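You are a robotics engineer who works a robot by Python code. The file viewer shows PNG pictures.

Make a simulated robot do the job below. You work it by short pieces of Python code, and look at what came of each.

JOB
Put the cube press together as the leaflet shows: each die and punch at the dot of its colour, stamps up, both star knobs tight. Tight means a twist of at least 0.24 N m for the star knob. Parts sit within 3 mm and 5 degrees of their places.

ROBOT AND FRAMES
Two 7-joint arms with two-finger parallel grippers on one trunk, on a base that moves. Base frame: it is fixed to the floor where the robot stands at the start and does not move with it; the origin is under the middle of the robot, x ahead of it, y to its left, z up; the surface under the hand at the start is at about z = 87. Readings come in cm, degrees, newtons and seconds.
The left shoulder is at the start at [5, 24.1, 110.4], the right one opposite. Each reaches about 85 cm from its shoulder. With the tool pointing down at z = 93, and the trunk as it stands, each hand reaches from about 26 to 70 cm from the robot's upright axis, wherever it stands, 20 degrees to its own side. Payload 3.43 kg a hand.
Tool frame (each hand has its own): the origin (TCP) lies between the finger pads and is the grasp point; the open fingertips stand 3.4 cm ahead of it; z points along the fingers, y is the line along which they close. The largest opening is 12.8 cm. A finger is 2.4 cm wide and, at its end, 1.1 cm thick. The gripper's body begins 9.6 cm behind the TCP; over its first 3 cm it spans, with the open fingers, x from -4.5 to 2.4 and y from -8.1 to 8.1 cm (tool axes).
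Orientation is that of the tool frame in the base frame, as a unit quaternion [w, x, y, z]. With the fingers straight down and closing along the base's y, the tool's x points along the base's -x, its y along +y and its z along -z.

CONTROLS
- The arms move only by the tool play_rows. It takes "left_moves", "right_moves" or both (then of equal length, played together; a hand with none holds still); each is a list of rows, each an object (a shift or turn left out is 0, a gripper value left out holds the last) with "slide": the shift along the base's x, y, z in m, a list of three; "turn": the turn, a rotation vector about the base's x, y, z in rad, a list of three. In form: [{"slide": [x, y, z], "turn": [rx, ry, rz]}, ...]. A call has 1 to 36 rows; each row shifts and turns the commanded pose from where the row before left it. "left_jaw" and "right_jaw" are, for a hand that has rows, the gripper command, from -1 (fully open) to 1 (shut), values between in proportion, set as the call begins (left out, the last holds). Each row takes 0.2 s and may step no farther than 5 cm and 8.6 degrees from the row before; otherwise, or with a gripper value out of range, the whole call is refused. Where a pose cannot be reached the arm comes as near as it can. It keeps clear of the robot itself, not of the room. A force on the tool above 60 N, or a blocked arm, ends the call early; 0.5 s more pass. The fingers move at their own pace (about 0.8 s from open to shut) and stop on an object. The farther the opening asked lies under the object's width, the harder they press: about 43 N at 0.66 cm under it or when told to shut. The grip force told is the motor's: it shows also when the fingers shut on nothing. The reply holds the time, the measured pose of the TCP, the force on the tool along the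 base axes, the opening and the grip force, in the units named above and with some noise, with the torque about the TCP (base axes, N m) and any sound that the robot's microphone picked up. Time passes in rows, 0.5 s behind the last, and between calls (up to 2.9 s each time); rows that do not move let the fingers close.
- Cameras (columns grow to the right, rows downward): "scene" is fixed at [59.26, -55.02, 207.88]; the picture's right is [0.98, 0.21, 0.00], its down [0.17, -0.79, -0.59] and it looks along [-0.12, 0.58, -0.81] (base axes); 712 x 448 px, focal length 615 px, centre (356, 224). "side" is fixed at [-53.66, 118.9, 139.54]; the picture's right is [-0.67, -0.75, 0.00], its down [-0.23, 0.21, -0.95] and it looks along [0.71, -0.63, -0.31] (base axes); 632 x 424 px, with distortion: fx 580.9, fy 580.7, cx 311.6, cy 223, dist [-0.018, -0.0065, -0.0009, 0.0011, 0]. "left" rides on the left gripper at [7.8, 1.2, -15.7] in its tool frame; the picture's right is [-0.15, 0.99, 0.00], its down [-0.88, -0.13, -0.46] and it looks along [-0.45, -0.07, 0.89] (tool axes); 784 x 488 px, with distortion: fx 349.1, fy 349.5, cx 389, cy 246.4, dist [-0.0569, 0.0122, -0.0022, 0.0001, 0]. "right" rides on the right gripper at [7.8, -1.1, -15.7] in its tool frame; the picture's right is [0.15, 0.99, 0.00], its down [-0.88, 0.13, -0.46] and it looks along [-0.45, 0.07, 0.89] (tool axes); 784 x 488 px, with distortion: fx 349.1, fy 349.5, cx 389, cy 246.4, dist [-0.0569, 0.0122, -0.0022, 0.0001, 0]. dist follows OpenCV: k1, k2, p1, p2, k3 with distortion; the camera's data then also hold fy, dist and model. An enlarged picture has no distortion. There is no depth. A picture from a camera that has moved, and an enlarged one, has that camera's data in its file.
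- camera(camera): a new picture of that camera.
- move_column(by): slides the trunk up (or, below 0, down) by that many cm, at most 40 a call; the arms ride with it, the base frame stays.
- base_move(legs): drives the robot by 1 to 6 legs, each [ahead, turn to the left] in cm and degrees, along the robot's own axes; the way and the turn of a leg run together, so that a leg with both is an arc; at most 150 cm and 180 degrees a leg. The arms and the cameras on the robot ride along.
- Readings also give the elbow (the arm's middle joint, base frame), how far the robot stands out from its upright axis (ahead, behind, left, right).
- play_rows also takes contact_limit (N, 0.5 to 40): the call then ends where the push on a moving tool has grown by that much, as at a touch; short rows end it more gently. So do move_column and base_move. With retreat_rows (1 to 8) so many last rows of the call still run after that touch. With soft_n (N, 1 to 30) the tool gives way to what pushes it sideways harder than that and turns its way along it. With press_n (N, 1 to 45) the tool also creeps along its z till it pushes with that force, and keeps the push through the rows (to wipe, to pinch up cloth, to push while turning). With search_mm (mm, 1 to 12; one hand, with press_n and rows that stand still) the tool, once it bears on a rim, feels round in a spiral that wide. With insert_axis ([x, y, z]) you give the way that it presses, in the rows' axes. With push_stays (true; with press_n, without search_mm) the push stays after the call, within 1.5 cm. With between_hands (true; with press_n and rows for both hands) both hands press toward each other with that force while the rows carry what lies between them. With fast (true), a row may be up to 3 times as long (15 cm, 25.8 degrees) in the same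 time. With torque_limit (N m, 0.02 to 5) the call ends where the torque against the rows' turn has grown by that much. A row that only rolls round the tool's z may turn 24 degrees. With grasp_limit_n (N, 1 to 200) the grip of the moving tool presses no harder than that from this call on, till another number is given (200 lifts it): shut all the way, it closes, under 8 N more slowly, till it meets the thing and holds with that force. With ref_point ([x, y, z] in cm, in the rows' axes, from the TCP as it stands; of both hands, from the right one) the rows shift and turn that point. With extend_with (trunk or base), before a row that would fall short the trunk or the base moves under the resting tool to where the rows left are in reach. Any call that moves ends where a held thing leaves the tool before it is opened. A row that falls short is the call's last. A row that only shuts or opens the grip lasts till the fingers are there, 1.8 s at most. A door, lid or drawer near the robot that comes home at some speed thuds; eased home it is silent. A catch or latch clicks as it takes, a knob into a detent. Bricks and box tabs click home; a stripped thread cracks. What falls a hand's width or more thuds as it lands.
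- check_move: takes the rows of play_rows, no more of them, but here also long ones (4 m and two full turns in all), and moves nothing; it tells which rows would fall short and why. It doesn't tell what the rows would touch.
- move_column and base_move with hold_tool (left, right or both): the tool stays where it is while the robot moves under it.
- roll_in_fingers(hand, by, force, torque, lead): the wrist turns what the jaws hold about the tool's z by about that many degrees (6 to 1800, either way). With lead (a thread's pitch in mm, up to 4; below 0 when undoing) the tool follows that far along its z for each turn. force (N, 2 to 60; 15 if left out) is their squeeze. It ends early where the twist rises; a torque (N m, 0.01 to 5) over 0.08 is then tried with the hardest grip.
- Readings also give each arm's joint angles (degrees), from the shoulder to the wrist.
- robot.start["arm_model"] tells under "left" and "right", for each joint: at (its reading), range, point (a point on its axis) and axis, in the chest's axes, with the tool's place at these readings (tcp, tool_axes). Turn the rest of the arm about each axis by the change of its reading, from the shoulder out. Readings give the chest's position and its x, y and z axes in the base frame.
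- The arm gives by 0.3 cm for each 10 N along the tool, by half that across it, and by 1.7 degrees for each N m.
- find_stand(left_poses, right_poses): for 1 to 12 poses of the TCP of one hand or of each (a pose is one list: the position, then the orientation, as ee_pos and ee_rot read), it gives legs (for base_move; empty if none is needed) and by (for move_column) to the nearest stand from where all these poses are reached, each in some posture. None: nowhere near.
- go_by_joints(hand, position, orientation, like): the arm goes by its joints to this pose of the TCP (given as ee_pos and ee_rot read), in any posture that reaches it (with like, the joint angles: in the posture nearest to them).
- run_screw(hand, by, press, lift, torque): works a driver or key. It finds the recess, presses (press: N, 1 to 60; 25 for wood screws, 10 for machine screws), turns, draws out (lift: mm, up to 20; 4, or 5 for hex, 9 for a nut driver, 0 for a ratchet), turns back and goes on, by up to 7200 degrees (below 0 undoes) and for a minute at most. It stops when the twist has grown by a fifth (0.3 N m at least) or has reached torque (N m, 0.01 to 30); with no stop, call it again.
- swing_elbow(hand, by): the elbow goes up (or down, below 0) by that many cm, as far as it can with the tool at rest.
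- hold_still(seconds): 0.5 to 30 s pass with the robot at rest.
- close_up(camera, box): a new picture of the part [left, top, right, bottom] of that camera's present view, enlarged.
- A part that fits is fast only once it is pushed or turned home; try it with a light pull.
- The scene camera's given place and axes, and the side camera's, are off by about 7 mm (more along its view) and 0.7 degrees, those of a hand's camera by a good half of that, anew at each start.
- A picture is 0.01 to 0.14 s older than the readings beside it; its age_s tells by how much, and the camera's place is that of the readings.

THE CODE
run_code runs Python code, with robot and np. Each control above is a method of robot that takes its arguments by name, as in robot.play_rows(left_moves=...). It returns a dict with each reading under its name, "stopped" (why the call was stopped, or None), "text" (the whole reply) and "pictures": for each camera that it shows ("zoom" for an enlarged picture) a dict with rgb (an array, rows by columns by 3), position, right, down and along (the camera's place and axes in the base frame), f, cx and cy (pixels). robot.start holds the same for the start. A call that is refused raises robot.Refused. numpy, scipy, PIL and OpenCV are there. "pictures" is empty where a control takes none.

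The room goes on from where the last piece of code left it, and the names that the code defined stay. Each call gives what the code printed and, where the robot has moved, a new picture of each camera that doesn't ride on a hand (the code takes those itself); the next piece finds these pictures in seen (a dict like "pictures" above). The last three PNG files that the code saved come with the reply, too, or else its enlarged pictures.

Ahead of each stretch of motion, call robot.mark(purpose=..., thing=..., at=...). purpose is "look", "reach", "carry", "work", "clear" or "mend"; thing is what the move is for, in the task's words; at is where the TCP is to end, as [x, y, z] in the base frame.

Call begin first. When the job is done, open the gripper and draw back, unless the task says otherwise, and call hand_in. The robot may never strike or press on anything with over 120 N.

Request:
begin()

```text
The code runs in /workdir/runs/start0.
time_s: 0.0
left_ee_pos: [25.06, 27.45, 118.01]
left_ee_rot: [-0.001, 0.0, 1.0, 0.0]
left_force: [0.2, 0.7, -0.1]
left_wrist_torque: [0.02, -0.02, 0.01]
left_gripper_width: 12.79
left_grasp_force: 0.0
left_joint angles: [7.7, 131.9, 37.8, 112.4, -31.2, 105.3, -136.6]
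left_elbow: [3.63, 46.28, 131.9]
right_ee_pos: [30.5, 0.58, 112.89]
right_ee_rot: [0.0, 0.0, 1.0, 0.0]
right_force: [-0.2, -0.6, 0.2]
right_wrist_torque: [0.01, -0.01, 0.03]
right_gripper_width: 12.82
right_grasp_force: 0.0
right_joint angles: [113.4, 7.6, -64.4, 95.3, -61.7, 113.9, -80.8]
right_elbow: [33.56, -26.57, 123.52]
trunk travel left (down, up): [-27.5, 12.6]
robot x, y, heading: [-0.13, -0.06, 0.2]
stands out: [39.4, 28.0, 53.8, 32.4]
chest position: [-0.02, 0.02, 110.43]
chest axes: [[1.0, 0.0, 0.0], [0.0, 1.0, 0.0], [0.0, 0.0, 1.0]]
at 0 s; pictures: scene, side
```

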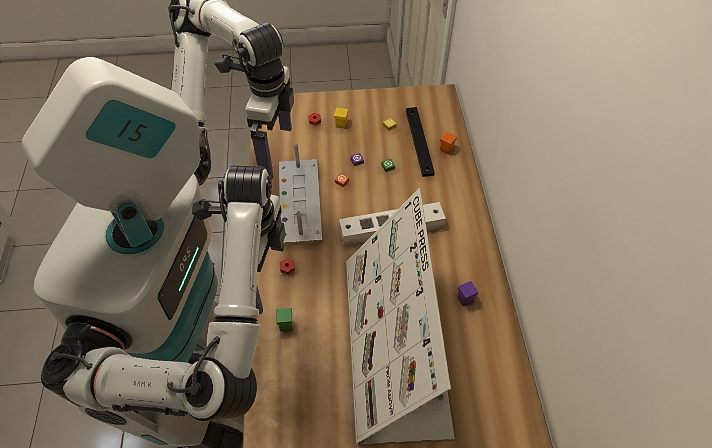

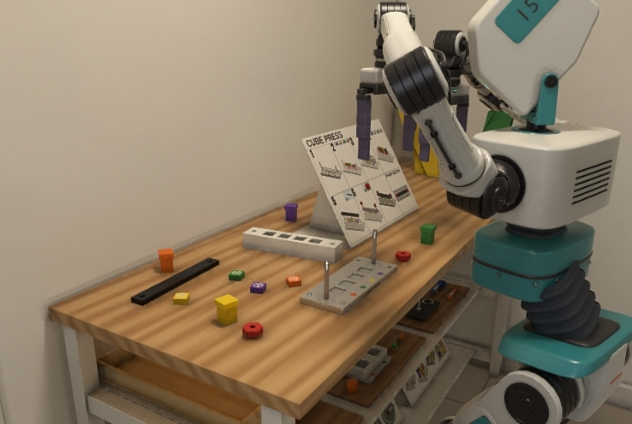

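```python
from PIL import Image
import os
print(robot.start.keys())
for k,v in robot.start.items():
    if k not in('pictures','text'): print(k,v)
def save(p,name):
    Image.fromarray(p['rgb']).save(name)
r=robot.close_up(camera='scene',box=[330,180,470,448]); p=r['pictures']['zoom']; print({k:v for k,v in p.items() if k!='rgb'},p['rgb'].shape)
Image.fromarray(p['rgb']).rotate(90,expand=True).save('a.png')
r=robot.close_up(camera='side',box=[290,110,430,255]); save(r['pictures']['zoom'],'b.png')
r=robot.camera(camera='right'); save(r['pictures']['right'],'c.png')
```

```text
dict_keys(['stopped', 'text', 'time_s', 'left_ee_pos', 'left_ee_rot', 'left_force', 'left_wrist_torque', 'left_gripper_width', 'left_grasp_force', 'left_joint angles', 'left_elbow', 'right_ee_pos', 'right_ee_rot', 'right_force', 'right_wrist_torque', 'right_gripper_width', 'right_grasp_force', 'right_joint angles', 'right_elbow', 'trunk travel left (down, up)', 'robot x, y, heading', 'stands out', 'chest position', 'chest axes', 'pictures', 'arm_model'])
stopped None
time_s 0.0
left_ee_pos [25.06, 27.45, 118.01]
left_ee_rot [-0.001, 0.0, 1.0, 0.0]
left_force [0.2, 0.7, -0.1]
left_wrist_torque [0.02, -0.02, 0.01]
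left_gripper_width 12.79
left_grasp_force 0.0
left_joint angles [7.7, 131.9, 37.8, 112.4, -31.2, 105.3, -136.6]
left_elbow [3.63, 46.28, 131.9]
right_ee_pos [30.5, 0.58, 112.89]
right_ee_rot [0.0, 0.0, 1.0, 0.0]
right_force [-0.2, -0.6, 0.2]
right_wrist_torque [0.01, -0.01, 0.03]
right_gripper_width 12.82
right_grasp_force 0.0
right_joint angles [113.4, 7.6, -64.4, 95.3, -61.7, 113.9, -80.8]
right_elbow [33.56, -26.57, 123.52]
trunk travel left (down, up) [-27.5, 12.6]
robot x, y, heading [-0.13, -0.06, 0.2]
stands out [39.4, 28.0, 53.8, 32.4]
chest position [-0.02, 0.02, 110.43]
chest axes [[1.0, 0.0, 0.0], [0.0, 1.0, 0.0], [0.0, 0.0, 1.0]]
arm_model {'left': {'at': [7.73, 131.91, 37.8, 112.39, -31.22, 105.3, -136.61], 'range': [[-66.0, 170.0], [-23.0, 147.0], [-147.0, 147.0], [2.0, 144.0], [-164.0, 164.0], [-115.0, 115.0], [-172.0, 172.0]], 'point': [[5.0, 17.67, 0.0], [5.0, 24.11, 0.0], [4.16, 31.04, 6.16], [3.66, 46.37, 21.64], [10.78, 41.07, 25.82], [25.09, 27.57, 31.2], [25.09, 27.57, 25.7]], 'axis': [[0.0, -1.0, 0.0], [0.9909, 0.0, 0.1345], [0.0899, -0.7442, -0.6619], [0.6864, 0.5278, -0.5003], [-0.7015, 0.662, -0.264], [0.6864, 0.7272, -0.0004], [0.0002, 0.0004, 1.0]], 'slides': [False, False, False, False, False, False, False], 'tcp': [25.08, 27.56, 7.6], 'tool_axes': [[-1.0, -0.0008, 0.0002], [-0.0008, 1.0, -0.0004], [-0.0002, -0.0004, -1.0]]}, 'right': {'at': [113.37, 7.61, -64.42, 95.35, -61.72, 113.88, -80.76], 'range': [[-66.0, 170.0], [-23.0, 147.0], [-147.0, 147.0], [2.0, 144.0], [-164.0, 164.0], [-115.0, 115.0], [-172.0, 172.0]], 'point': [[5.0, -17.68, 0.0], [5.0, -24.12, 0.0], [13.46, -25.35, 3.66], [33.08, -26.43, 13.08], [33.48, -17.86, 17.83], [30.5, 0.55, 26.1], [30.49, 0.55, 20.6]], 'axis': [[0.0, -1.0, 0.0], [0.3967, 0.0, -0.9179], [0.9099, -0.1324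, 0.3933], [-0.4103, -0.4279, 0.8053], [-0.1462, 0.9025, 0.4051], [-0.9871, -0.1601, 0.0003], [-0.0004, 0.0002, -1.0]], 'slides': [False, False, False, False, False, False, False], 'tcp': [30.49, 0.55, 2.5], 'tool_axes': [[-1.0, 0.0006, 0.0004], [0.0006, 1.0, 0.0002], [-0.0004, 0.0002, -1.0]]}}
{'position': array([ 59.26, -55.02, 207.88]), 'right': array([0.9775, 0.2108, 0.    ]), 'down': array([ 0.17  , -0.7882, -0.5915]), 'along': array([-0.1247,  0.5782, -0.8063]), 'f': 1028.8, 'cx': 282.4, 'cy': 73.6, 'age_s': 0.095} (448, 712, 3)
at 0 s; pictures: a.png, b.png, c.png
```

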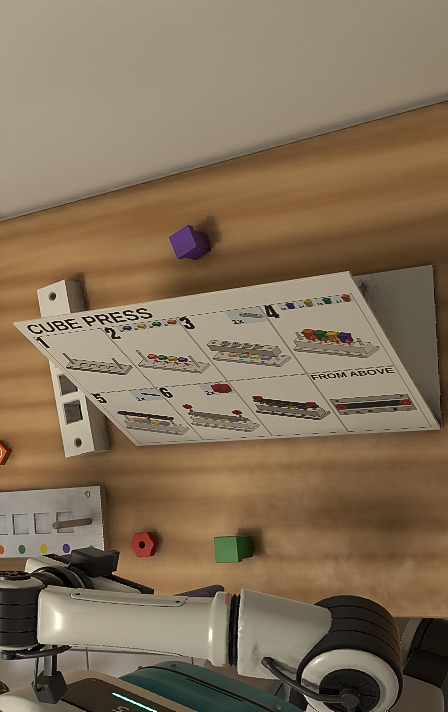

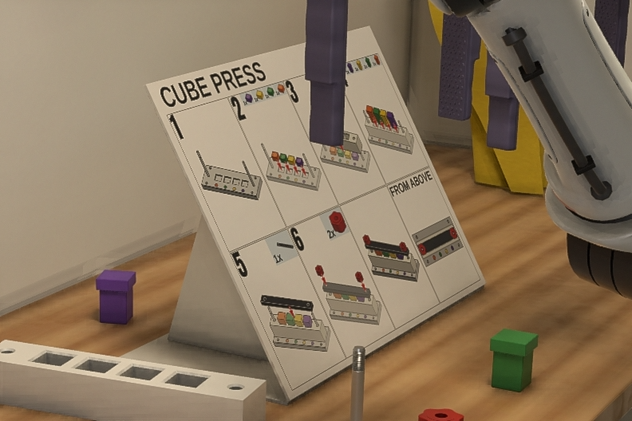

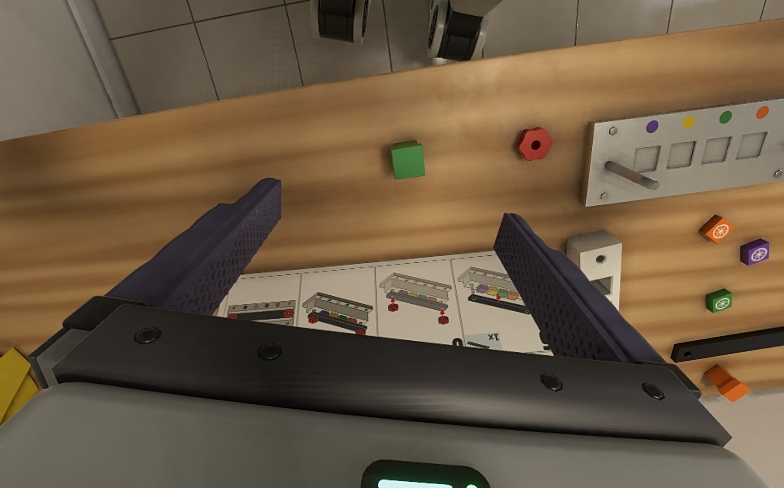

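```python
import cv2
def zoom(cam,box,name=None):
    r=robot.close_up(camera=cam,box=list(map(int,box))); p=r['pictures']['zoom']
    if name: save(p,name)
    return p
def rot90(p,name,k=90):
    Image.fromarray(p['rgb']).rotate(k,expand=True).save(name)
a=zoom('scene',[350,205,460,275]); b=zoom('scene',[345,265,455,335]); c=zoom('scene',[345,320,455,390]); d=zoom('scene',[345,375,455,445])
im=np.vstack([x['rgb'] for x in (a,b)]); Image.fromarray(im).rotate(90,expand=True).save('a.png')
im=np.vstack([x['rgb'] for x in (c,d)]); Image.fromarray(im).rotate(90,expand=True).save('b.png')
a=zoom('side',[305,130,395,190]); b=zoom('side',[330,180,420,240]);
Image.fromarray(np.vstack([a['rgb'],b['rgb']])).save('c.png')
```

```text
at 0 s; pictures: a.png, b.png, c.png
```

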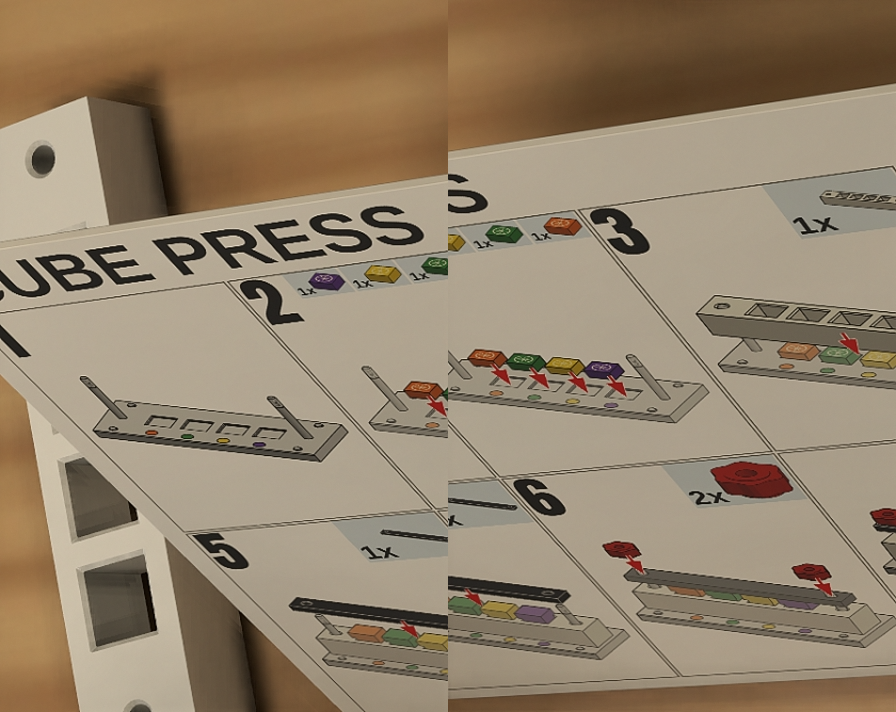

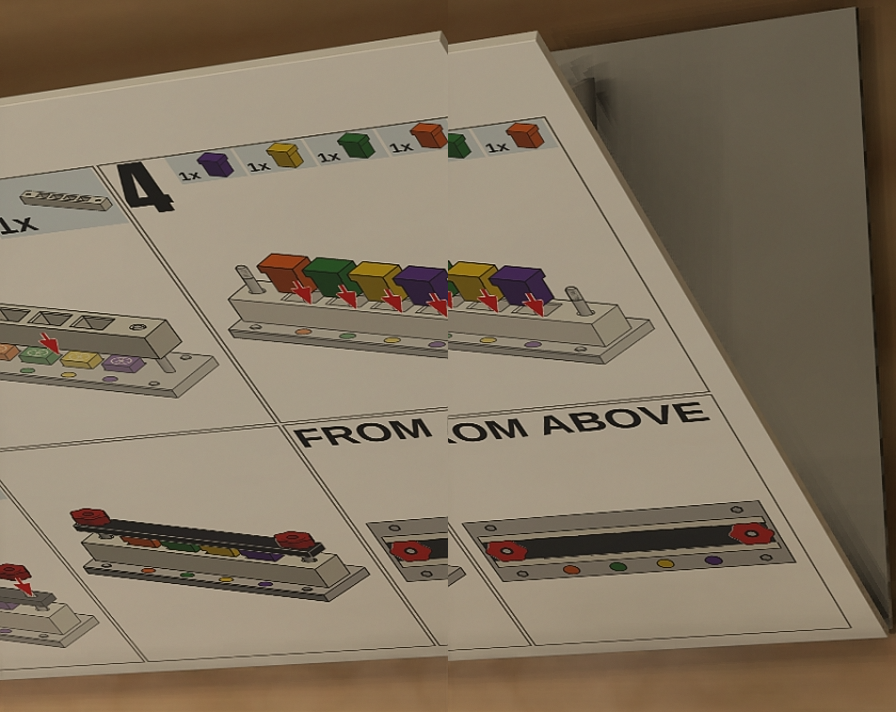

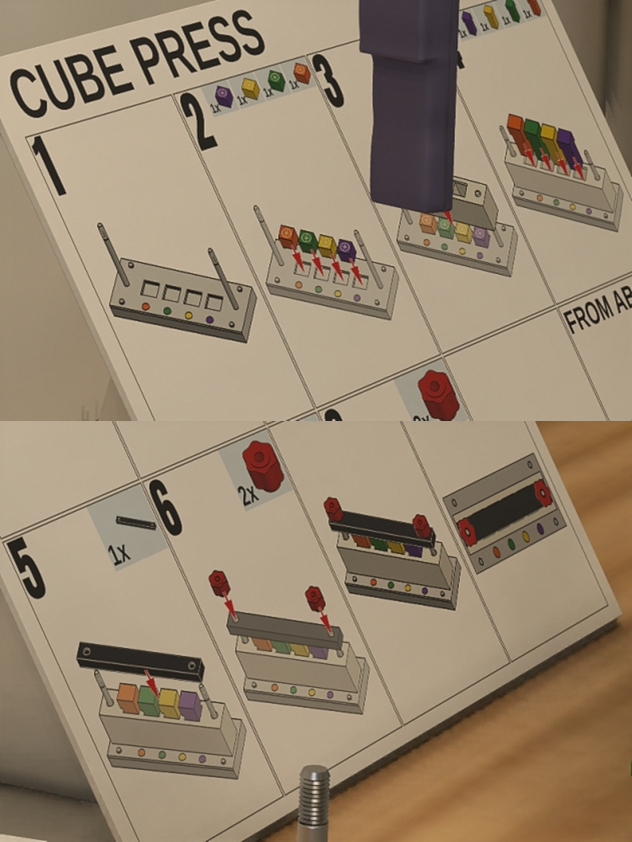

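```python
a=zoom('scene',[255,135,375,250],'a.png')
b=zoom('scene',[295,95,415,195],'b.png')
c=zoom('scene',[385,95,475,185],'c.png')
```

```text
at 0 s; pictures: a.png, b.png, c.png
```

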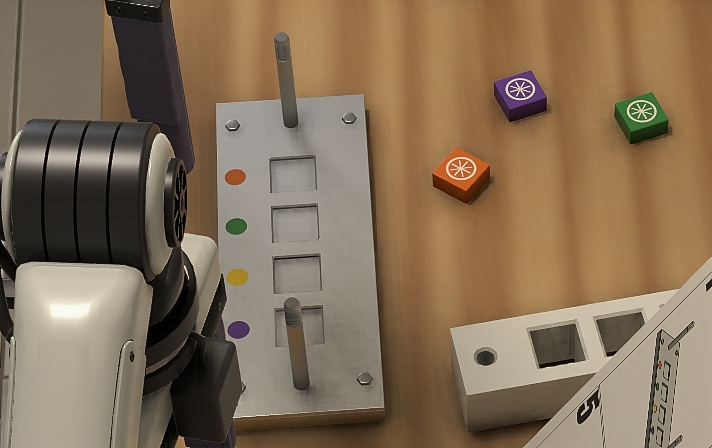

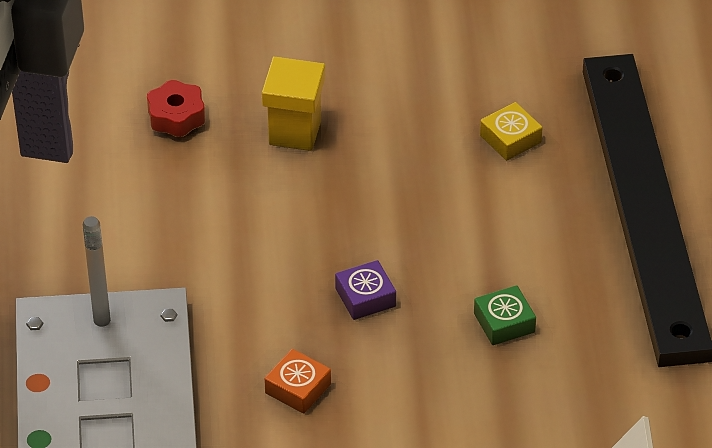

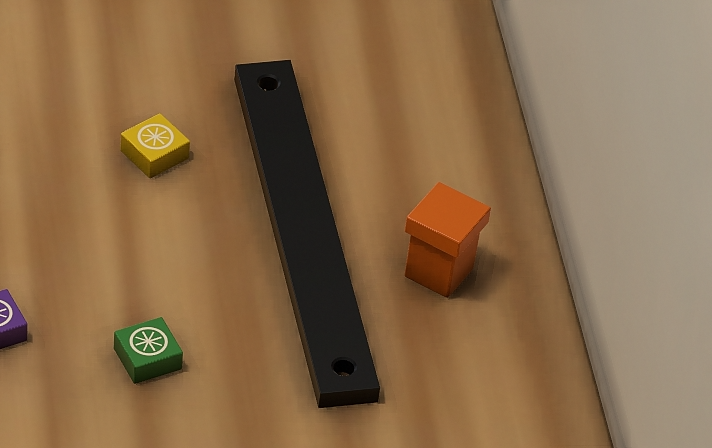

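```python
a=zoom('side',[290,220,420,320],'a.png')
b=zoom('side',[200,255,320,345],'b.png')
c=zoom('side',[120,235,240,315],'c.png')
```

```text
at 0 s; pictures: a.png, b.png, c.png
```

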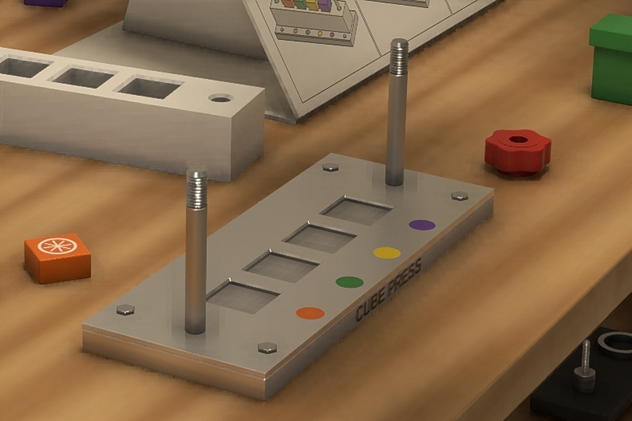

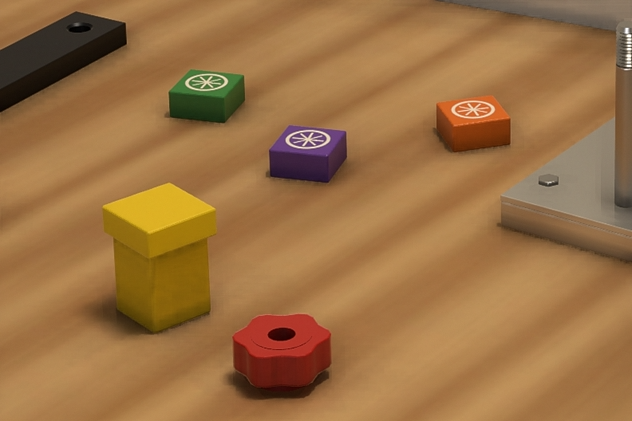

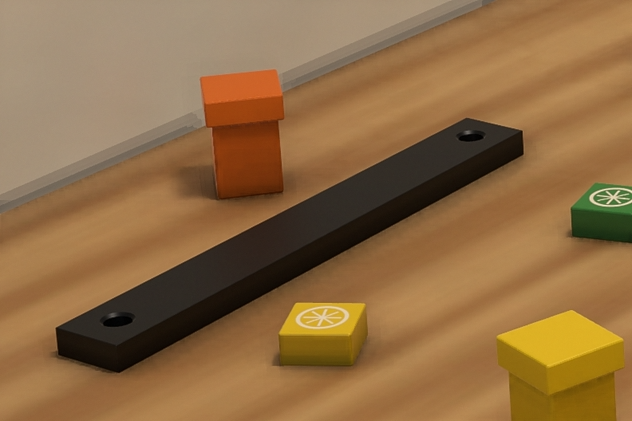

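```python
r=robot.camera(camera='left'); L0=r['pictures']['left']; save(L0,'a.png')
r=robot.camera(camera='right'); R0=r['pictures']['right']
b=zoom('right',[570,80,784,220],'b.png')
c=zoom('side',[230,190,360,275],'c.png')
print({k:v for k,v in L0.items() if k!='rgb'})
```

```text
{'position': array([ 17.32,  28.74, 133.67]), 'right': array([ 0.1445,  0.9895, -0.001 ]), 'down': array([ 0.8811, -0.1283,  0.4551]), 'along': array([ 0.4502, -0.0667, -0.8904]), 'f': 349.1, 'cx': 389.0, 'cy': 246.4, 'fy': 349.5, 'dist': array([-0.0569,  0.0122, -0.0022,  0.0001,  0.    ]), 'model': 'radial', 'age_s': 0.07}
at 0 s; pictures: a.png, b.png, c.png
```

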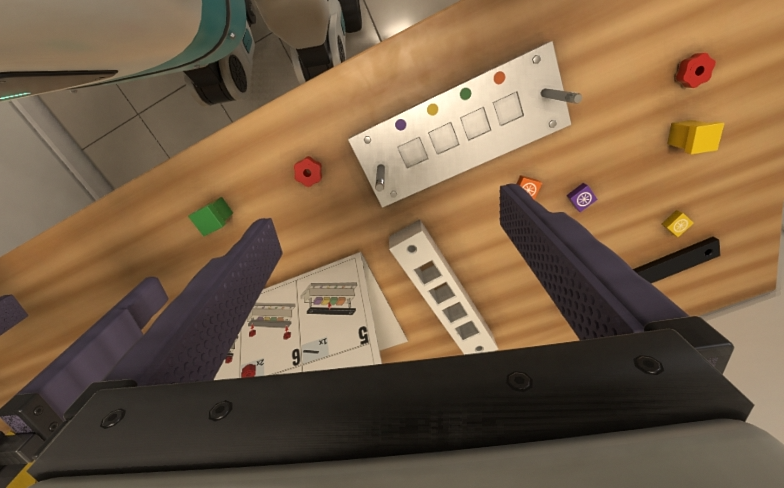

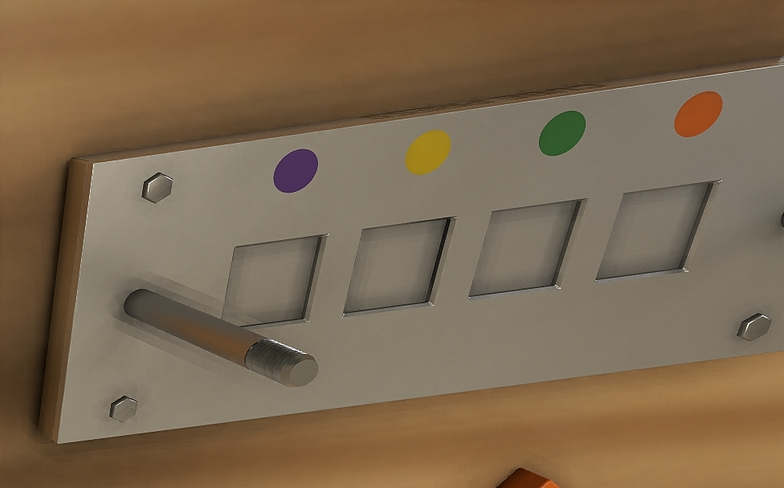

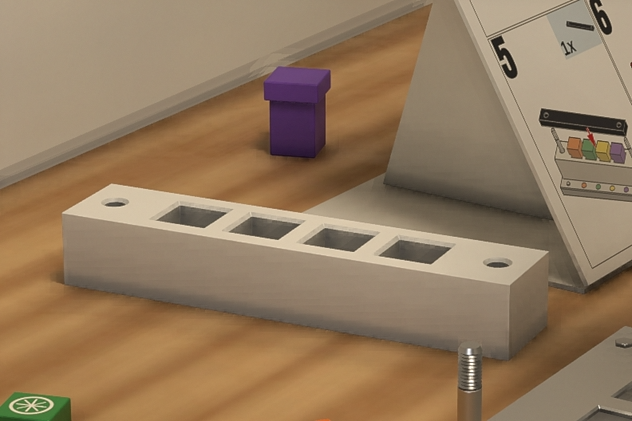

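```python
from scipy.spatial.transform import Rotation as Rot
from scipy.optimize import least_squares
np.set_printoptions(precision=2,suppress=True,linewidth=150)
def camR(p): # cam->base
    R=np.array([p['right'],p['down'],p['along']],float).T
    U,_,V=np.linalg.svd(R); return U@V
def undist(p,uv):
    uv=np.atleast_2d(np.array(uv,float))
    K=np.array([[p['f'],0,p['cx']],[0,p.get('fy',p['f']),p['cy']],[0,0,1.]])
    d=p.get('dist',None)
    if d is None: return (uv-K[:2,2])/[K[0,0],K[1,1]]
    return cv2.undistortPointsIter(uv.reshape(-1,1,2),K,np.array(d,float),None,None,(3,50,1e-9)).reshape(-1,2)
def ray(p,uv):
    n=undist(p,uv)[0]; d=camR(p)@np.array([n[0],n[1],1]); return np.array(p['position'],float),d/np.linalg.norm(d)
def onz(p,uv,z):
    o,d=ray(p,uv); return o+d*(z-o[2])/d[2]
def proj(p,X):
    X=np.atleast_2d(np.array(X,float)); c=(X-p['position'])@camR(p)
    K=np.array([[p['f'],0,p['cx']],[0,p.get('fy',p['f']),p['cy']],[0,0,1.]])
    d=p.get('dist',None); d=np.zeros(5) if d is None else np.array(d,float)
    return cv2.projectPoints(c,np.zeros(3),np.zeros(3),K,d)[0].reshape(-1,2)
def tri(obs):
    A=np.zeros((3,3));b=np.zeros(3);rs=[]
    for p,uv in obs:
        o,d=ray(p,uv);M=np.eye(3)-np.outer(d,d);A+=M;b+=M@o;rs.append((o,M))
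    X=np.linalg.solve(A,b); return X,[round(float(np.linalg.norm(M@(X-o))),2) for o,M in rs]
S0=robot.start['pictures']['scene'];D0=robot.start['pictures']['side']
print({k:v for k,v in D0.items() if k!='rgb'})
print('knob R',tri([(S0,(287,266)),(D0,(403,254)),(L0,(307,173)),(R0,(535,145))]))
print('knob L',tri([(S0,(314.5,117.5)),(D0,(252.5,327)),(L0,(699,70))]))
print('purple die',tri([(S0,(357.5,158)),(D0,(258.5,285)),(L0,(584,198)),(R0,(759,252))]))
print('purple dot',tri([(S0,(285,219.5)),(L0,(400,124)),(R0,(652,127))]))
print('orange dot',tri([(S0,(284,180.5)),(L0,(499,77)),(R0,(762,112))]))
print('post R top',tri([(S0,(298.5,212)),(D0,(375,230)),(L0,(380,184)),(R0,(653,184))]))
print('post L top',tri([(S0,(296,145)),(D0,(327,262)),(L0,(576,98))]))
print('purple punch',tri([(S0,(468,288)),(D0,(291,204))]))
print('orange punch',tri([(S0,(449,138)),(D0,(166,251))]))
print('green punch',tri([(S0,(284,315)),(D0,(428,226)),(R0,(408,162))]))
print('yellow punch',tri([(S0,(341,112)),(D0,(226,299))]))
for n,uv in dict(l_bl=(347,261),l_br=(356,443)).items(): print(n,onz(S0,uv,87))
print('leaf top left',tri([(S0,(419,188)),(D0,(302,138))]))
print('leaf top right',tri([(S0,(451,389)),(D0,(380,119))]))
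for n,uv in dict(t1=(455,85),t2=(545,447),t3=(243,447),t4=(250,128)).items(): print(n,onz(S0,uv,87))
```

```text
{'position': array([-53.66, 118.9 , 139.54]), 'right': array([-0.67, -0.75,  0.  ]), 'down': array([-0.23,  0.21, -0.95]), 'along': array([ 0.71, -0.63, -0.31]), 'f': 580.9, 'cx': 311.6, 'cy': 223.0, 'fy': 580.7, 'dist': array([-0.02, -0.01, -0.  ,  0.  ,  0.  ]), 'model': 'radial', 'age_s': 0.069}
knob R (array([28.02, 16.19, 89.27]), [0.91, 0.75, 0.39, 0.41])
knob L (array([22.31, 64.41, 89.29]), [1.08, 0.87, 0.49])
purple die (array([36.76, 52.41, 88.9 ]), [0.9, 0.92, 0.49, 0.21])
purple dot (array([23.68, 29.1 , 88.3 ]), [0.56, 0.12, 0.55])
orange dot (array([19.99, 41.28, 88.15]), [0.72, 0.26, 0.55])
post R top (array([28.64, 25.76, 97.16]), [0.67, 0.86, 0.58, 0.14])
post L top (array([22.56, 46.22, 96.94]), [0.89, 0.7, 0.5])
purple punch (array([69.19, 16.41, 93.03]), [0.78, 0.78])
orange punch (array([59.67, 61.1 , 92.36]), [0.97, 0.97])
green punch (array([31.61,  2.23, 92.44]), [0.73, 0.68, 0.63])
yellow punch (array([30.03, 64.64, 92.18]), [0.93, 0.93])
l_bl [40.77 20.75 87.  ]
l_br [ 51.63 -19.63  87.  ]
leaf top left (array([ 55.56,  23.89, 114.55]), [0.79, 0.79])
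leaf top right (array([ 66.32, -16.37, 114.82]), [0.18, 0.18])
t1 [58.21 86.96 87.  ]
t2 [ 87.34 -12.7   87.  ]
t3 [ 30.53 -24.95  87.  ]
t4 [ 5.16 57.53 87.  ]
at 0 s; pictures: none, as the robot has not moved
```

```python
SZ={'scene':(712,448),'side':(632,424),'left':(784,488),'right':(784,488)}
def qR(q): return Rot.from_quat([q[1],q[2],q[3],q[0]]).as_matrix()
def Rq(R):
    q=Rot.from_matrix(R).as_quat(); return [float(q[3]),float(q[0]),float(q[1]),float(q[2])]
def zoomc(cam,uv,mag=6):
    W,H=SZ[cam]; w,h=W/mag,H/mag
    l=min(max(uv[0]-w/2,0),W-w-1);t=min(max(uv[1]-h/2,0),H-h-1)
    r=robot.close_up(camera=cam,box=[int(l),int(t),int(l+w),int(t+h)]); p=r['pictures']['zoom']; p['cam']=cam
    return p
r=robot.close_up(camera='left',box=[350,50,480,131]); print(r.keys()); print(r['text']); print({k:v for k,v in r['pictures']['zoom'].items() if k!='rgb'})
P0=dict(dot_p=[23.68,29.1,88.3],dot_y=[22.45,33.16,88.3],dot_g=[21.22,37.22,88.3],dot_o=[19.99,41.28,88.3])
base0={'scene':S0,'side':D0,'left':L0,'right':R0}
P0['die_p']=[36.76,52.41,88.6]
P0['die_o']=tri([(S0,(342,178.5)),(D0,(294,278)),(L0,(530,188)),(R0,(719,229))])[0]
P0['die_g']=tri([(S0,(388.5,163.5)),(D0,(237,272.5)),(R0,(721,301))])[0]
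P0['die_y']=tri([(S0,(390,122.5)),(D0,(181.5,296)),(L0,(680,224))])[0]
print(P0)
tiles=[]
for cam in base0:
    row=[]
    for n,X in P0.items():
        uv=proj(base0[cam],X)[0]; z=zoomc(cam,uv); c=proj(z,X)[0]
        t=cv2.getRectSubPix(z['rgb'],(160,160),(float(c[0]),float(c[1]))); row.append(t)
    tiles.append(np.hstack(row))
Image.fromarray(np.vstack(tiles)).save('a.png')
```

```text
dict_keys(['stopped', 'text', '5.83 times; it has an f, cx and cy of its own', 'pictures'])
5.83 times; it has an f, cx and cy of its own
{'position': array([ 17.32,  28.74, 133.67]), 'right': array([ 0.14,  0.99, -0.  ]), 'down': array([ 0.88, -0.13,  0.46]), 'along': array([ 0.45, -0.07, -0.89]), 'f': 2036.4, 'cx': 237.2, 'cy': 1163.7, 'age_s': 0.07}
{'dot_p': [23.68, 29.1, 88.3], 'dot_y': [22.45, 33.16, 88.3], 'dot_g': [21.22, 37.22, 88.3], 'dot_o': [19.99, 41.28, 88.3], 'die_p': [36.76, 52.41, 88.6], 'die_o': array([34.38, 44.71, 88.95]), 'die_g': array([45.22, 51.82, 88.96]), 'die_y': array([42.81, 67.18, 88.89])}
at 0 s; pictures: a.png
```

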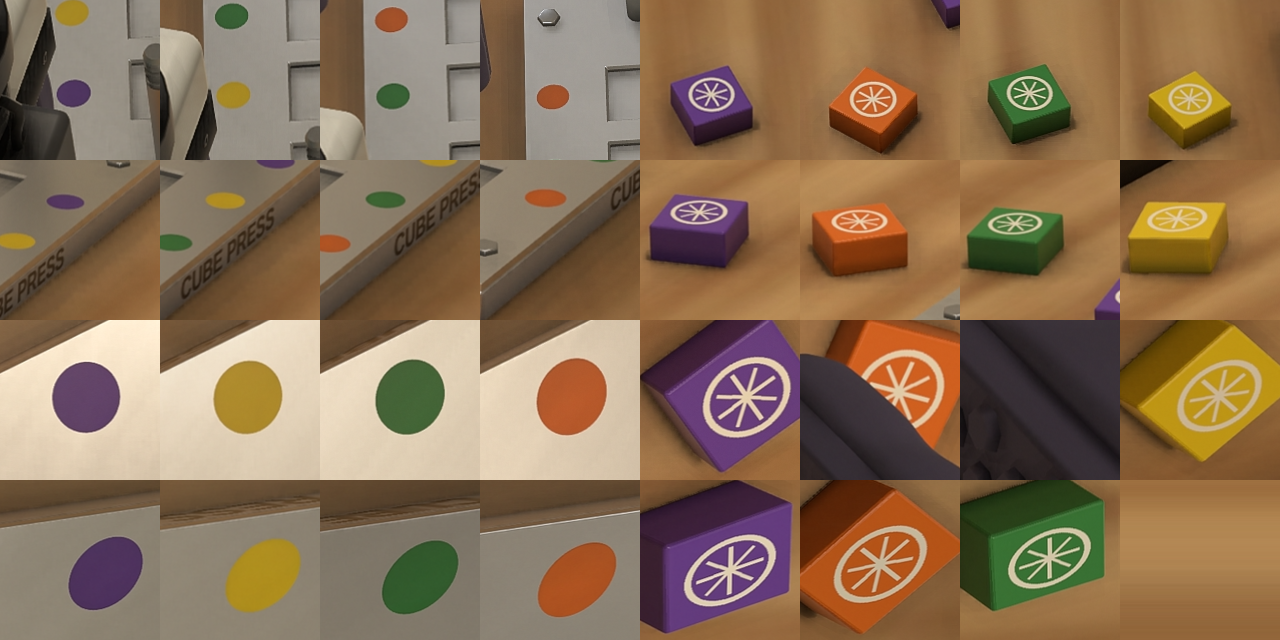

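```python
from scipy import ndimage as ndi
def dot_center(z,c,win=90):
    im=z['rgb'].astype(float); H,W=im.shape[:2]
    sm=ndi.gaussian_filter(im,(1,1,0))
    s=sm.sum(2)+1e-6; ch=sm/s[...,None]
    return im,sm,ch
HUE={'p':(125,150),'y':(19,30),'g':(45,80),'o':(3,14)}
def colmask(rgb,c,smin=90):
    hsv=cv2.cvtColor(cv2.GaussianBlur(rgb,(0,0),1.0),cv2.COLOR_RGB2HSV)
    lo,hi=HUE[c]; sm={'p':70,'y':150,'g':70,'o':160}[c]
    return (hsv[...,0]>=lo)&(hsv[...,0]<=hi)&(hsv[...,1]>sm)
def nearest_comp(m,c,amin=60):
    lab,n=ndi.label(m); best=None
    for i in range(1,n+1):
        ys,xs=np.nonzero(lab==i)
        if len(xs)<amin: continue
        d=np.hypot(xs.mean()-c[0],ys.mean()-c[1])
        if best is None or d<best[0]: best=(d,i)
    return None if best is None else lab==best[1]
def find_dot(z,c,col):
    m=nearest_comp(ndi.binary_opening(colmask(z['rgb'],col),iterations=2),c)
    if m is None: return None
    m=ndi.binary_fill_holes(m); ys,xs=np.nonzero(m); return np.array([xs.mean(),ys.mean()])
def find_ring(z,c,col):
    m=nearest_comp(ndi.binary_opening(colmask(z['rgb'],col),iterations=1),c,300)
    if m is None: return None
    ys,xs=np.nonzero(m); hull=cv2.convexHull(np.c_[xs,ys].astype(np.int32)); hm=np.zeros(m.shape,np.uint8); cv2.fillConvexPoly(hm,hull,1)
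    hm=ndi.binary_erosion(hm,iterations=2)
    g=z['rgb'].astype(float).min(2); v=g[hm]; th=(np.percentile(v,97)+np.percentile(v,45))/2
    w=(g>th)&hm; w=ndi.binary_fill_holes(w); lab,n=ndi.label(w); i=np.argmax(np.bincount(lab.ravel())[1:])+1
    ys,xs=np.nonzero(lab==i); return np.array([xs.mean(),ys.mean()])
def norm_uv(p,uv): return undist(p,uv)[0]
OBS=[] # (cam, pose_id, name, normalized xy, sigma_rad)
POSE={}
def addobs(p,cam,name,uv,sig_px_native=0.15):
    f0={'scene':615,'side':581,'left':349,'right':349}[cam]
    OBS.append(dict(cam=cam,pos=np.array(p['position'],float),R=camR(p),name=name,n=norm_uv(p,uv),sig=sig_px_native/f0))
skip={('left','die_o'),('left','die_g'),('right','die_y')}
tiles=[]
for cam in base0:
    row=[]
    for n,X in P0.items():
        if (cam,n) in skip: row.append(np.zeros((160,160,3),np.uint8)); continue
        uv=proj(base0[cam],X)[0]; z=zoomc(cam,uv); c=proj(z,X)[0]
        if cam=='side': c=c+[-10,-35]
        if cam=='scene': c=c+[-8,14]
        q=(find_dot if n.startswith('dot') else find_ring)(z,c,n[-1])
        addobs(z,cam,n,q)
        im=z['rgb'].copy(); cv2.circle(im,(int(round(q[0])),int(round(q[1]))),2,(255,0,255),-1)
        row.append(cv2.getRectSubPix(im,(160,160),(float(q[0]),float(q[1]))))
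    tiles.append(np.hstack(row))
Image.fromarray(np.vstack(tiles)).save('a.png')
```

```text
at 0 s; pictures: a.png
```

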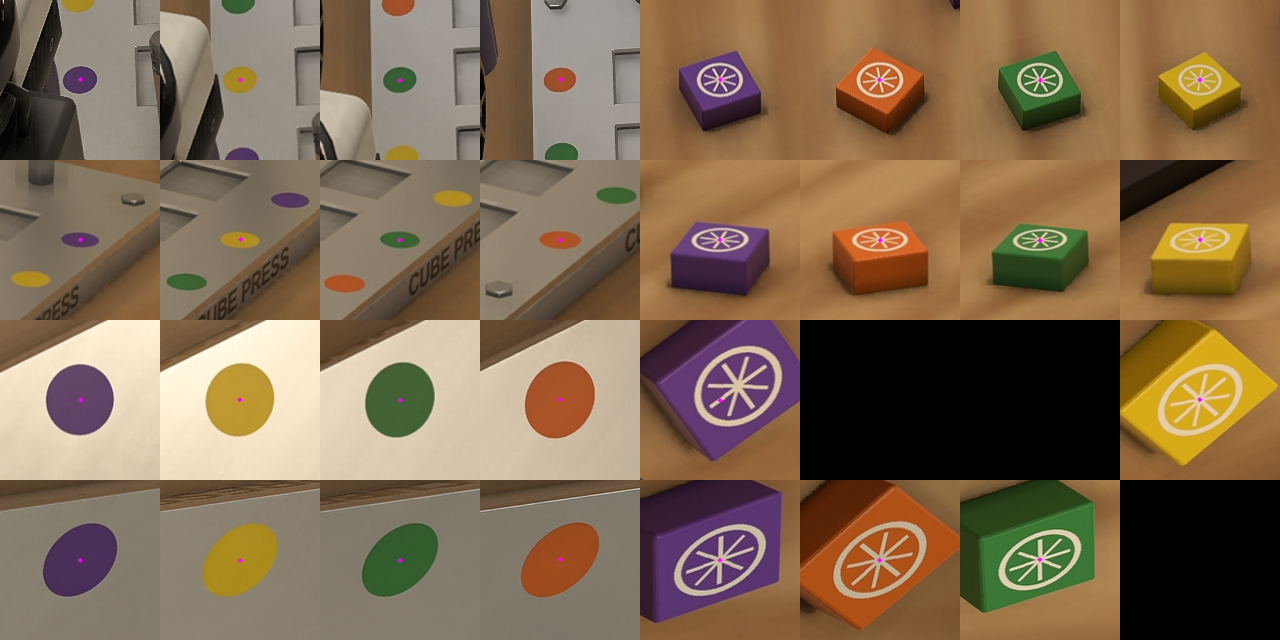

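```python
def find_ring(z,c,col):
    rgb=cv2.GaussianBlur(z['rgb'],(0,0),0.8); g=rgb.astype(float).min(2)
    best=None
    for th in range(70,200,10):
        cs,hier=cv2.findContours((g>th).astype(np.uint8),cv2.RETR_CCOMP,cv2.CHAIN_APPROX_NONE)
        for i,cn in enumerate(cs):
            if len(cn)<60 or hier[0][i][3]!=-1 or hier[0][i][2]==-1: continue
            (x,y),(a,b),an=cv2.fitEllipse(cn)
            if np.hypot(x-c[0],y-c[1])>max(60,a): continue
            t=np.radians(an); d=cn[:,0,:]-[x,y]; u=d@[np.cos(t),np.sin(t)]; v=d@[-np.sin(t),np.cos(t)]
            e=np.std(np.hypot(u/(a/2),v/(b/2)))
            if e<0.04 and (best is None or e<best[0]): best=(e,np.array([x,y]),(a,b))
    return None if best is None else best[1]
OBS=[o for o in OBS if not(o['cam']=='left' and o['name']=='die_p')]
z=zoomc('left',proj(L0,P0['die_p'])[0]); q=find_ring(z,proj(z,P0['die_p'])[0],'p'); print(q); addobs(z,'left','die_p',q)
CAMS=['scene','side','left','right']
DELTA={c:np.zeros(6) for c in CAMS}  # in camera axes: rotvec(3), shift(3 cm)
PRI={'scene':(np.radians(.5),.6),'side':(np.radians(.5),.6),'left':(np.radians(.3),.3),'right':(np.radians(.3),.3)}
PTS={k:np.array(v,float) for k,v in P0.items()}
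def cor(p,cam,dl=None):
    dl=DELTA[cam] if dl is None else dl
    R=camR(p); R2=R@Rot.from_rotvec(dl[:3]).as_matrix(); q=dict(p)
    q['position']=np.array(p['position'])+R@dl[3:]; q['right'],q['down'],q['along']=R2.T; q['cam']=cam; return q
EXTRA=[]
def BA(verbose=True):
    names=sorted({o['name'] for o in OBS})
    x0=np.concatenate([DELTA[c] for c in CAMS]+[PTS[n] for n in names])
    def res(x,split=False):
        D={c:x[6*i:6*i+6] for i,c in enumerate(CAMS)}; P={n:x[24+3*i:27+3*i] for i,n in enumerate(names)}
        DR={c:Rot.from_rotvec(D[c][:3]).as_matrix() for c in CAMS}
        out=[]
        for o in OBS:
            c=DR[o['cam']].T@(o['R'].T@(P[o['name']]-o['pos'])-D[o['cam']][3:]); out+=list((c[:2]/c[2]-o['n'])/o['sig'])
        if split: return np.array(out).reshape(-1,2)
        for c in CAMS: out+=list(D[c][:3]/PRI[c][0])+list(D[c][3:]/PRI[c][1])
        for f in EXTRA: out+=list(np.atleast_1d(f(P,D)))
        return np.array(out)
    s=least_squares(res,x0,loss='soft_l1',f_scale=2.0,x_scale='jac'); x=s.x
    cov=np.linalg.inv(s.jac.T@s.jac); sd=np.sqrt(np.diag(cov))
    for i,c in enumerate(CAMS):
        DELTA[c]=x[6*i:6*i+6]
        if verbose: print(c,np.degrees(DELTA[c][:3]),DELTA[c][3:],'sd',np.degrees(sd[6*i:6*i+3]),sd[6*i+3:6*i+6])
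    for i,n in enumerate(names):
        PTS[n]=x[24+3*i:27+3*i]
        if verbose: print(n,PTS[n],sd[24+3*i:27+3*i])
    r=res(x,True); print('rms',np.sqrt((r**2).mean()),[(o['cam'],o['name'],np.round(e,1)) for o,e in zip(OBS,r) if np.abs(e).max()>3])
def samez(ns,s=0.01): return lambda P,D:[(P[a][2]-P[ns[0]][2])/s for a in ns[1:]]
EXTRA=[samez(['dot_p','dot_y','dot_g','dot_o']),samez(['die_p','die_y','die_g','die_o'])]
BA()
```

```text
[413.07 246.77]
scene [0.35 0.12 0.4 ] [-0.1  -0.23 -0.12] sd [0.18 0.19 0.17] [0.47 0.47 0.45]
side [-0.39  0.17 -0.11] [0.02 0.   0.1 ] sd [0.17 0.19 0.12] [0.43 0.41 0.48]
left [-0.02  0.11  0.08] [ 0.1  -0.08  0.27] sd [0.25 0.18 0.16] [0.22 0.23 0.25]
right [ 0.06  0.27 -0.16] [-0.09  0.05 -0.22] sd [0.15 0.18 0.17] [0.22 0.22 0.24]
die_g [44.98 52.6  88.94] [0.29 0.26 0.32]
die_o [34.27 45.23 88.94] [0.27 0.24 0.31]
die_p [36.64 52.92 88.94] [0.28 0.26 0.31]
die_y [42.74 67.63 88.94] [0.31 0.3  0.31]
dot_g [21.2  37.43 89.04] [0.25 0.22 0.31]
dot_o [20.01 41.43 89.04] [0.25 0.23 0.31]
dot_p [23.6  29.42 89.04] [0.25 0.21 0.31]
dot_y [22.4  33.42 89.04] [0.25 0.22 0.31]
rms 0.13838150416957626 []
at 0 s; pictures: 083_zoom.png
```

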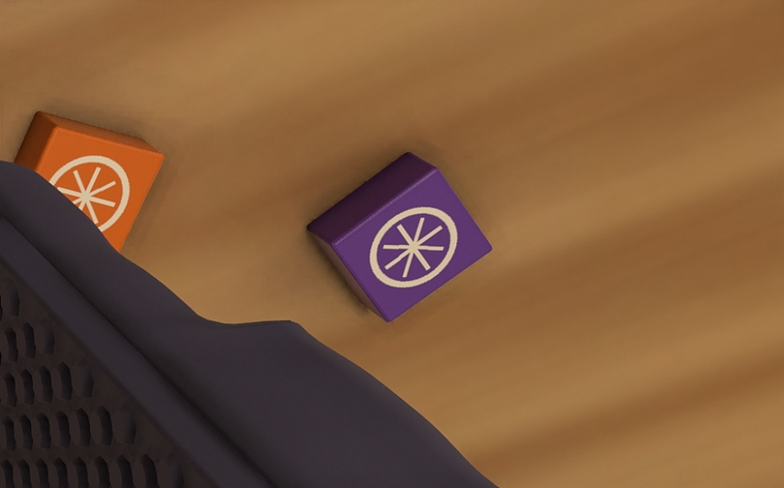

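```python
for o in OBS: o['sig']*=0.4
BA(False)
def Rz(a): return Rot.from_euler('z',a,degrees=True).as_matrix()
def box_edges(c,R,size,cam_pos,which='vis'):
    # c = centre of the TOP face
    sx,sy,sz=size; V={}
    for i in(-1,1):
        for j in(-1,1):
            for k in(0,1): V[(i,j,k)]=np.array(c)+R@np.array([i*sx/2,j*sy/2,-k*sz])
    l=R.T@(cam_pos-np.array(c))
    vis={('x',1):l[0]>sx/2,('x',-1):l[0]<-sx/2,('y',1):l[1]>sy/2,('y',-1):l[1]<-sy/2,('z',0):l[2]>0,('z',1):l[2]<-sz}
    E=[]
    for j in(-1,1):
        for k in(0,1):
            if vis[('y',j)] or vis[('z',k)]: E.append((('y',j,k),V[(-1,j,k)],V[(1,j,k)]))
            if vis[('x',j)] or vis[('z',k)]: E.append((('x',j,k),V[(j,-1,k)],V[(j,1,k)]))
    for i in(-1,1):
        for j in(-1,1):
            if vis[('x',i)] or vis[('y',j)]: E.append((('v',i,j),V[(i,j,0)],V[(i,j,1)]))
    return E
def pj(p,X):
    if p.get('dist') is not None: return proj(p,X)
    R=np.array([p['right'],p['down'],p['along']]); c=(np.atleast_2d(X)-p['position'])@R.T
    return c[:,:2]/c[:,2:]*p['f']+[p['cx'],p['cy']]
def edge_fit(model,x0,pics,wins=(10,6,3,2),n=12,prior=None,gmin=4,draw=None,ret=False):
    # model(x,p)-> list of (key,A,B)
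    x=np.array(x0,float); G=[ndi.gaussian_filter(p['rgb'].astype(np.float32),(1,1,0)) for p in pics]
    for w in wins:
        M=[]
        for pi,(p,g) in enumerate(zip(pics,G)):
            for key,A,B in model(x,p):
                a,b=pj(p,[A,B]); L=np.linalg.norm(b-a)
                if L<4: continue
                t=(b-a)/L; nr=np.array([-t[1],t[0]]); pts=[]
                for s in np.linspace(.15,.85,n if L>25 else 3):
                    q=a+(b-a)*s; ss=np.arange(-w-1,w+1.01,.5); P=q+ss[:,None]*nr
                    if P.min()<2 or P[:,0].max()>g.shape[1]-3 or P[:,1].max()>g.shape[0]-3: continue
                    pr=np.stack([ndi.map_coordinates(g[...,c],[P[:,1],P[:,0]],order=1) for c in range(3)],1)
                    d=np.linalg.norm(pr[4:]-pr[:-4],axis=1)/2; sc=d*np.exp(-.5*(ss[2:-2]/(1.2*w))**2); i=int(np.argmax(sc))
                    if d[i]<gmin or i in(0,len(d)-1): continue
                    den=d[i-1]-2*d[i]+d[i+1]; off=0 if den>=0 else np.clip(.5*(d[i-1]-d[i+1])/den,-1,1)
                    pts.append(q+(ss[2+i]+off*.5)*nr)
                if pts: M.append((pi,key,np.array(pts)))
        def res(x):
            out=[]; cache={}
            for pi,key,pts in M:
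                if pi not in cache: cache[pi]={k:(A,B) for k,A,B in model(x,pics[pi])}
                if key not in cache[pi]: out+=[0]*len(pts); continue
                a,b=pj(pics[pi],list(cache[pi][key])); t=(b-a)/np.linalg.norm(b-a); out+=list((pts-a)@[-t[1],t[0]])
            if prior is not None: out+=list(prior(x))
            return np.array(out)
        s=least_squares(res,x,loss='cauchy',f_scale=max(1,w/4),x_scale='jac'); x=s.x
    r=res(x)
    return (x,float(np.median(np.abs(r))),len(r))
def overlay(p,edges,size=None,scale=1,col=(0,255,255)):
    im=cv2.resize(p['rgb'],None,fx=scale,fy=scale,interpolation=cv2.INTER_CUBIC); allp=[]
    for k,A,B in edges:
        a,b=(pj(p,[A,B])+.5)*scale-.5; allp+=[a,b]; cv2.line(im,tuple(int(v) for v in np.round(a*16)),tuple(int(v) for v in np.round(b*16)),col,1,cv2.LINE_AA,4)
    if size is None: return im
    c=(np.min(allp,0)+np.max(allp,0))/2; return cv2.getRectSubPix(im,size,(float(round(c[0])+.5),float(round(c[1])+.5)))
def zat(cam,X,mag=6,base=None):
    b=base if base is not None else (base0[cam] if cam in('scene','side') else CUR[cam])
    raw=zoomc(cam,proj(cor(b,cam),X)[0],mag); z=cor(raw,cam); z['raw']=raw; return z
CUR={'left':L0,'right':R0}
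def sil(p,edges):
    P=np.vstack([pj(p,[A,B]) for k,A,B in edges]); m=np.zeros(p['rgb'].shape[:2],np.uint8)
    cv2.fillConvexPoly(m,cv2.convexHull(np.round(P).astype(np.int32)),1); return m>0
DIE={};tiles=[]
for c in 'ogyp':
    X=PTS['die_'+c]; cams=[k for k in CAMS if (k,'die_'+c) not in skip]; pics=[zat(k,X) for k in cams]
    ms=[ndi.binary_fill_holes(nearest_comp(colmask(p['rgb'],c),pj(p,X)[0],300)) for p in pics]
    sc=[(sum((lambda s:(s&m).sum()/(s|m).sum())(sil(p,box_edges(X,Rz(a),(2.5,2.5,1.2),p['position']))) for p,m in zip(pics,ms)),a) for a in range(-45,45,3)]
    a=max(sc)[1]
    model=lambda x,p:box_edges(X,Rz(x[0]),x[1:4],p['position'])
    x,e,n=edge_fit(model,[a,2.5,2.5,1.2],pics); print(c,X,a,x,e,n); DIE[c]=x
    row=[overlay(p,model(x,p),(220,220)) for p in pics]; row+=[np.zeros((220,220,3),np.uint8)]*(4-len(row)); tiles.append(np.hstack(row))
Image.fromarray(np.vstack(tiles)).save('a.png')
```

```text
rms 0.2467010394894382 []
o [34.29 45.26 88.89] -18 [-22.65   2.74   2.73   1.4 ] 0.5877569199766397 289
g [45.01 52.64 88.89] 33 [33.84  2.75  2.68  1.38] 0.47943494992237096 281
y [42.77 67.68 88.89] 42 [47.65  2.72  2.75  1.41] 0.6584278171126869 282
p [36.67 52.95 88.89] 33 [35.55  2.74  2.73  1.37] 0.5869837288153392 382
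at 0 s; pictures: a.png
```

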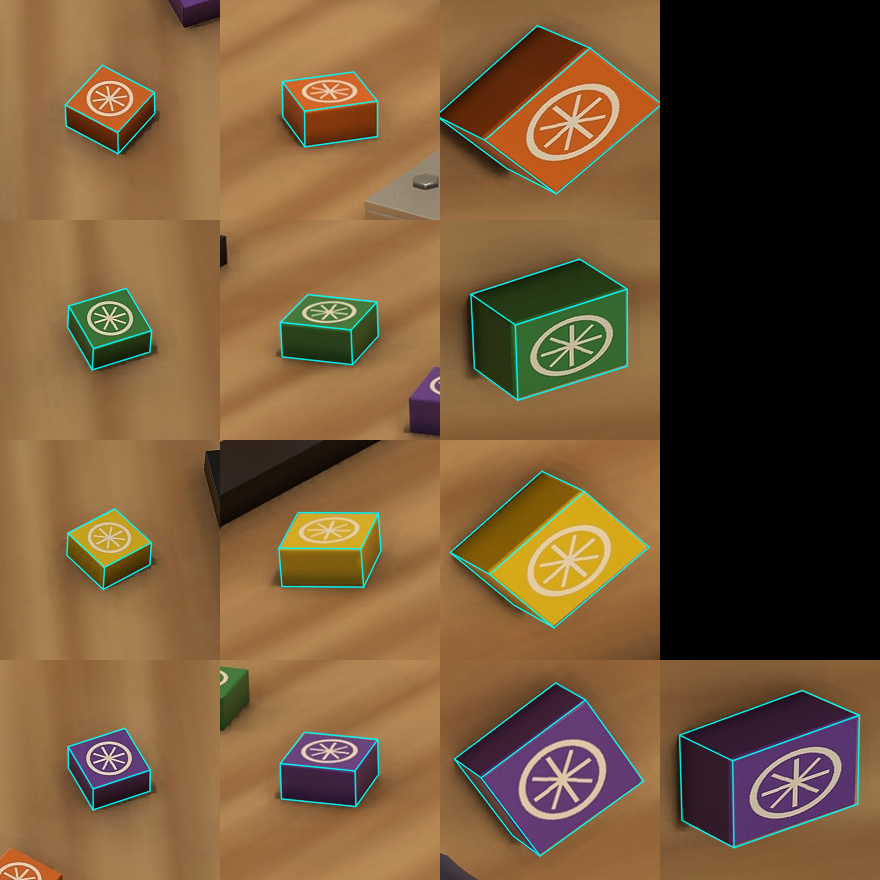

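```python
Sc,Dc,Lc,Rc=[cor(base0[c],c) for c in CAMS]
zA=cor(zoom('scene',[255,135,375,250]),'scene'); zB=cor(zoom('side',[290,220,420,320]),'side')
zp=PTS['dot_p'][2]
u=PTS['dot_o']-PTS['dot_p']; print(np.linalg.norm(u)/3, np.degrees(np.arctan2(u[1],u[0]))-90)
for n,uv in dict(TL=(216,103),TR=(365,95),BR=(385,407),pL=(291,122),pR=(302,385),k1=(269,157),k2=(316,155),k3=(317,191),k4=(270,193)).items(): print(n,onz(zA,uv,zp))
print(tri([(zA,(282,38)),(zB,(197,172))]),tri([(zA,(292,302)),(zB,(400,41))]))
def rect_edges(tag,c,R,sx,sy):
    V=[np.array(c)+R@np.array([i*sx/2,j*sy/2,0]) for i,j in((-1,-1),(1,-1),(1,1),(-1,1))]
    return [((tag,i),V[i],V[(i+1)%4]) for i in range(4)]
def cyl_edges(tag,c0,c1,r,cp):
    c0=np.array(c0);c1=np.array(c1); n=np.cross(c1-c0,c0-cp); n/=np.linalg.norm(n)
    return [((tag,s),c0+s*r*n,c1+s*r*n) for s in(-1,1)]
def circ_edges(tag,c,r,R=np.eye(3),n=16):
    V=[np.array(c)+R@np.array([np.cos(t),np.sin(t),0])*r/np.cos(np.pi/n)**.6 for t in np.arange(n)*2*np.pi/n]
    return [((tag,i),V[i],V[(i+1)%n]) for i in range(n)]
def plate_model(x,p):
    cx,cy,yaw,sx,sy,th,pitch,pk,ps,pr=x; R=Rz(yaw); c=np.array([cx,cy,zp])
    E=box_edges(c,R,(sx,sy,th),p['position'])
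    for i in range(4): E+=rect_edges('pk%d'%i,c+R@[0,(i-1.5)*pitch,0],R,pk,pk)
    for s in(-1,1): E+=cyl_edges('post%d'%s,c+R@[0,s*ps/2,0],c+R@[0,s*ps/2,6.5],pr,p['position'])
    return E
c0=(onz(zA,(291,122),zp)+onz(zA,(302,385),zp))/2
pics=[zA,zB,cor(zoom('left',[335,30,590,215]),'left'),cor(zoom('right',[570,80,784,220]),'right')]
x,e,n=edge_fit(plate_model,[c0[0],c0[1],16.6,10,25.2,1.5,4.18,3.1,21.2,.4],pics,wins=(8,5,3,2)); print(x,e,n); PL=x
Image.fromarray(overlay(pics[0],plate_model(x,pics[0]),scale=1.5)).save('a.png')
Image.fromarray(overlay(pics[2],plate_model(x,pics[2]),scale=1.5)).save('b.png')
Image.fromarray(overlay(pics[1],plate_model(x,pics[1]),scale=1.5)).save('c.png')
```

```text
4.17891249648477 16.66395824295418
TL [17.01 47.48 88.99]
TR [26.61 50.2  88.99]
BR [33.96 25.57 88.99]
pL [22.37 46.85 88.99]
pR [28.6  26.14 88.99]
k1 [21.75 43.57 88.99]
k2 [24.73 44.37 88.99]
k3 [25.58 41.37 88.99]
k4 [22.63 40.59 88.99]
(array([22.39, 46.8 , 97.01]), [0.03, 0.03]) (array([28.53, 26.24, 97.12]), [0.05, 0.05])
[25.44 36.5  16.65  9.89 25.83  1.41  4.18  3.06 21.47  0.49] 0.29864660444446944 1100
at 0 s; pictures: a.png, b.png, c.png
```

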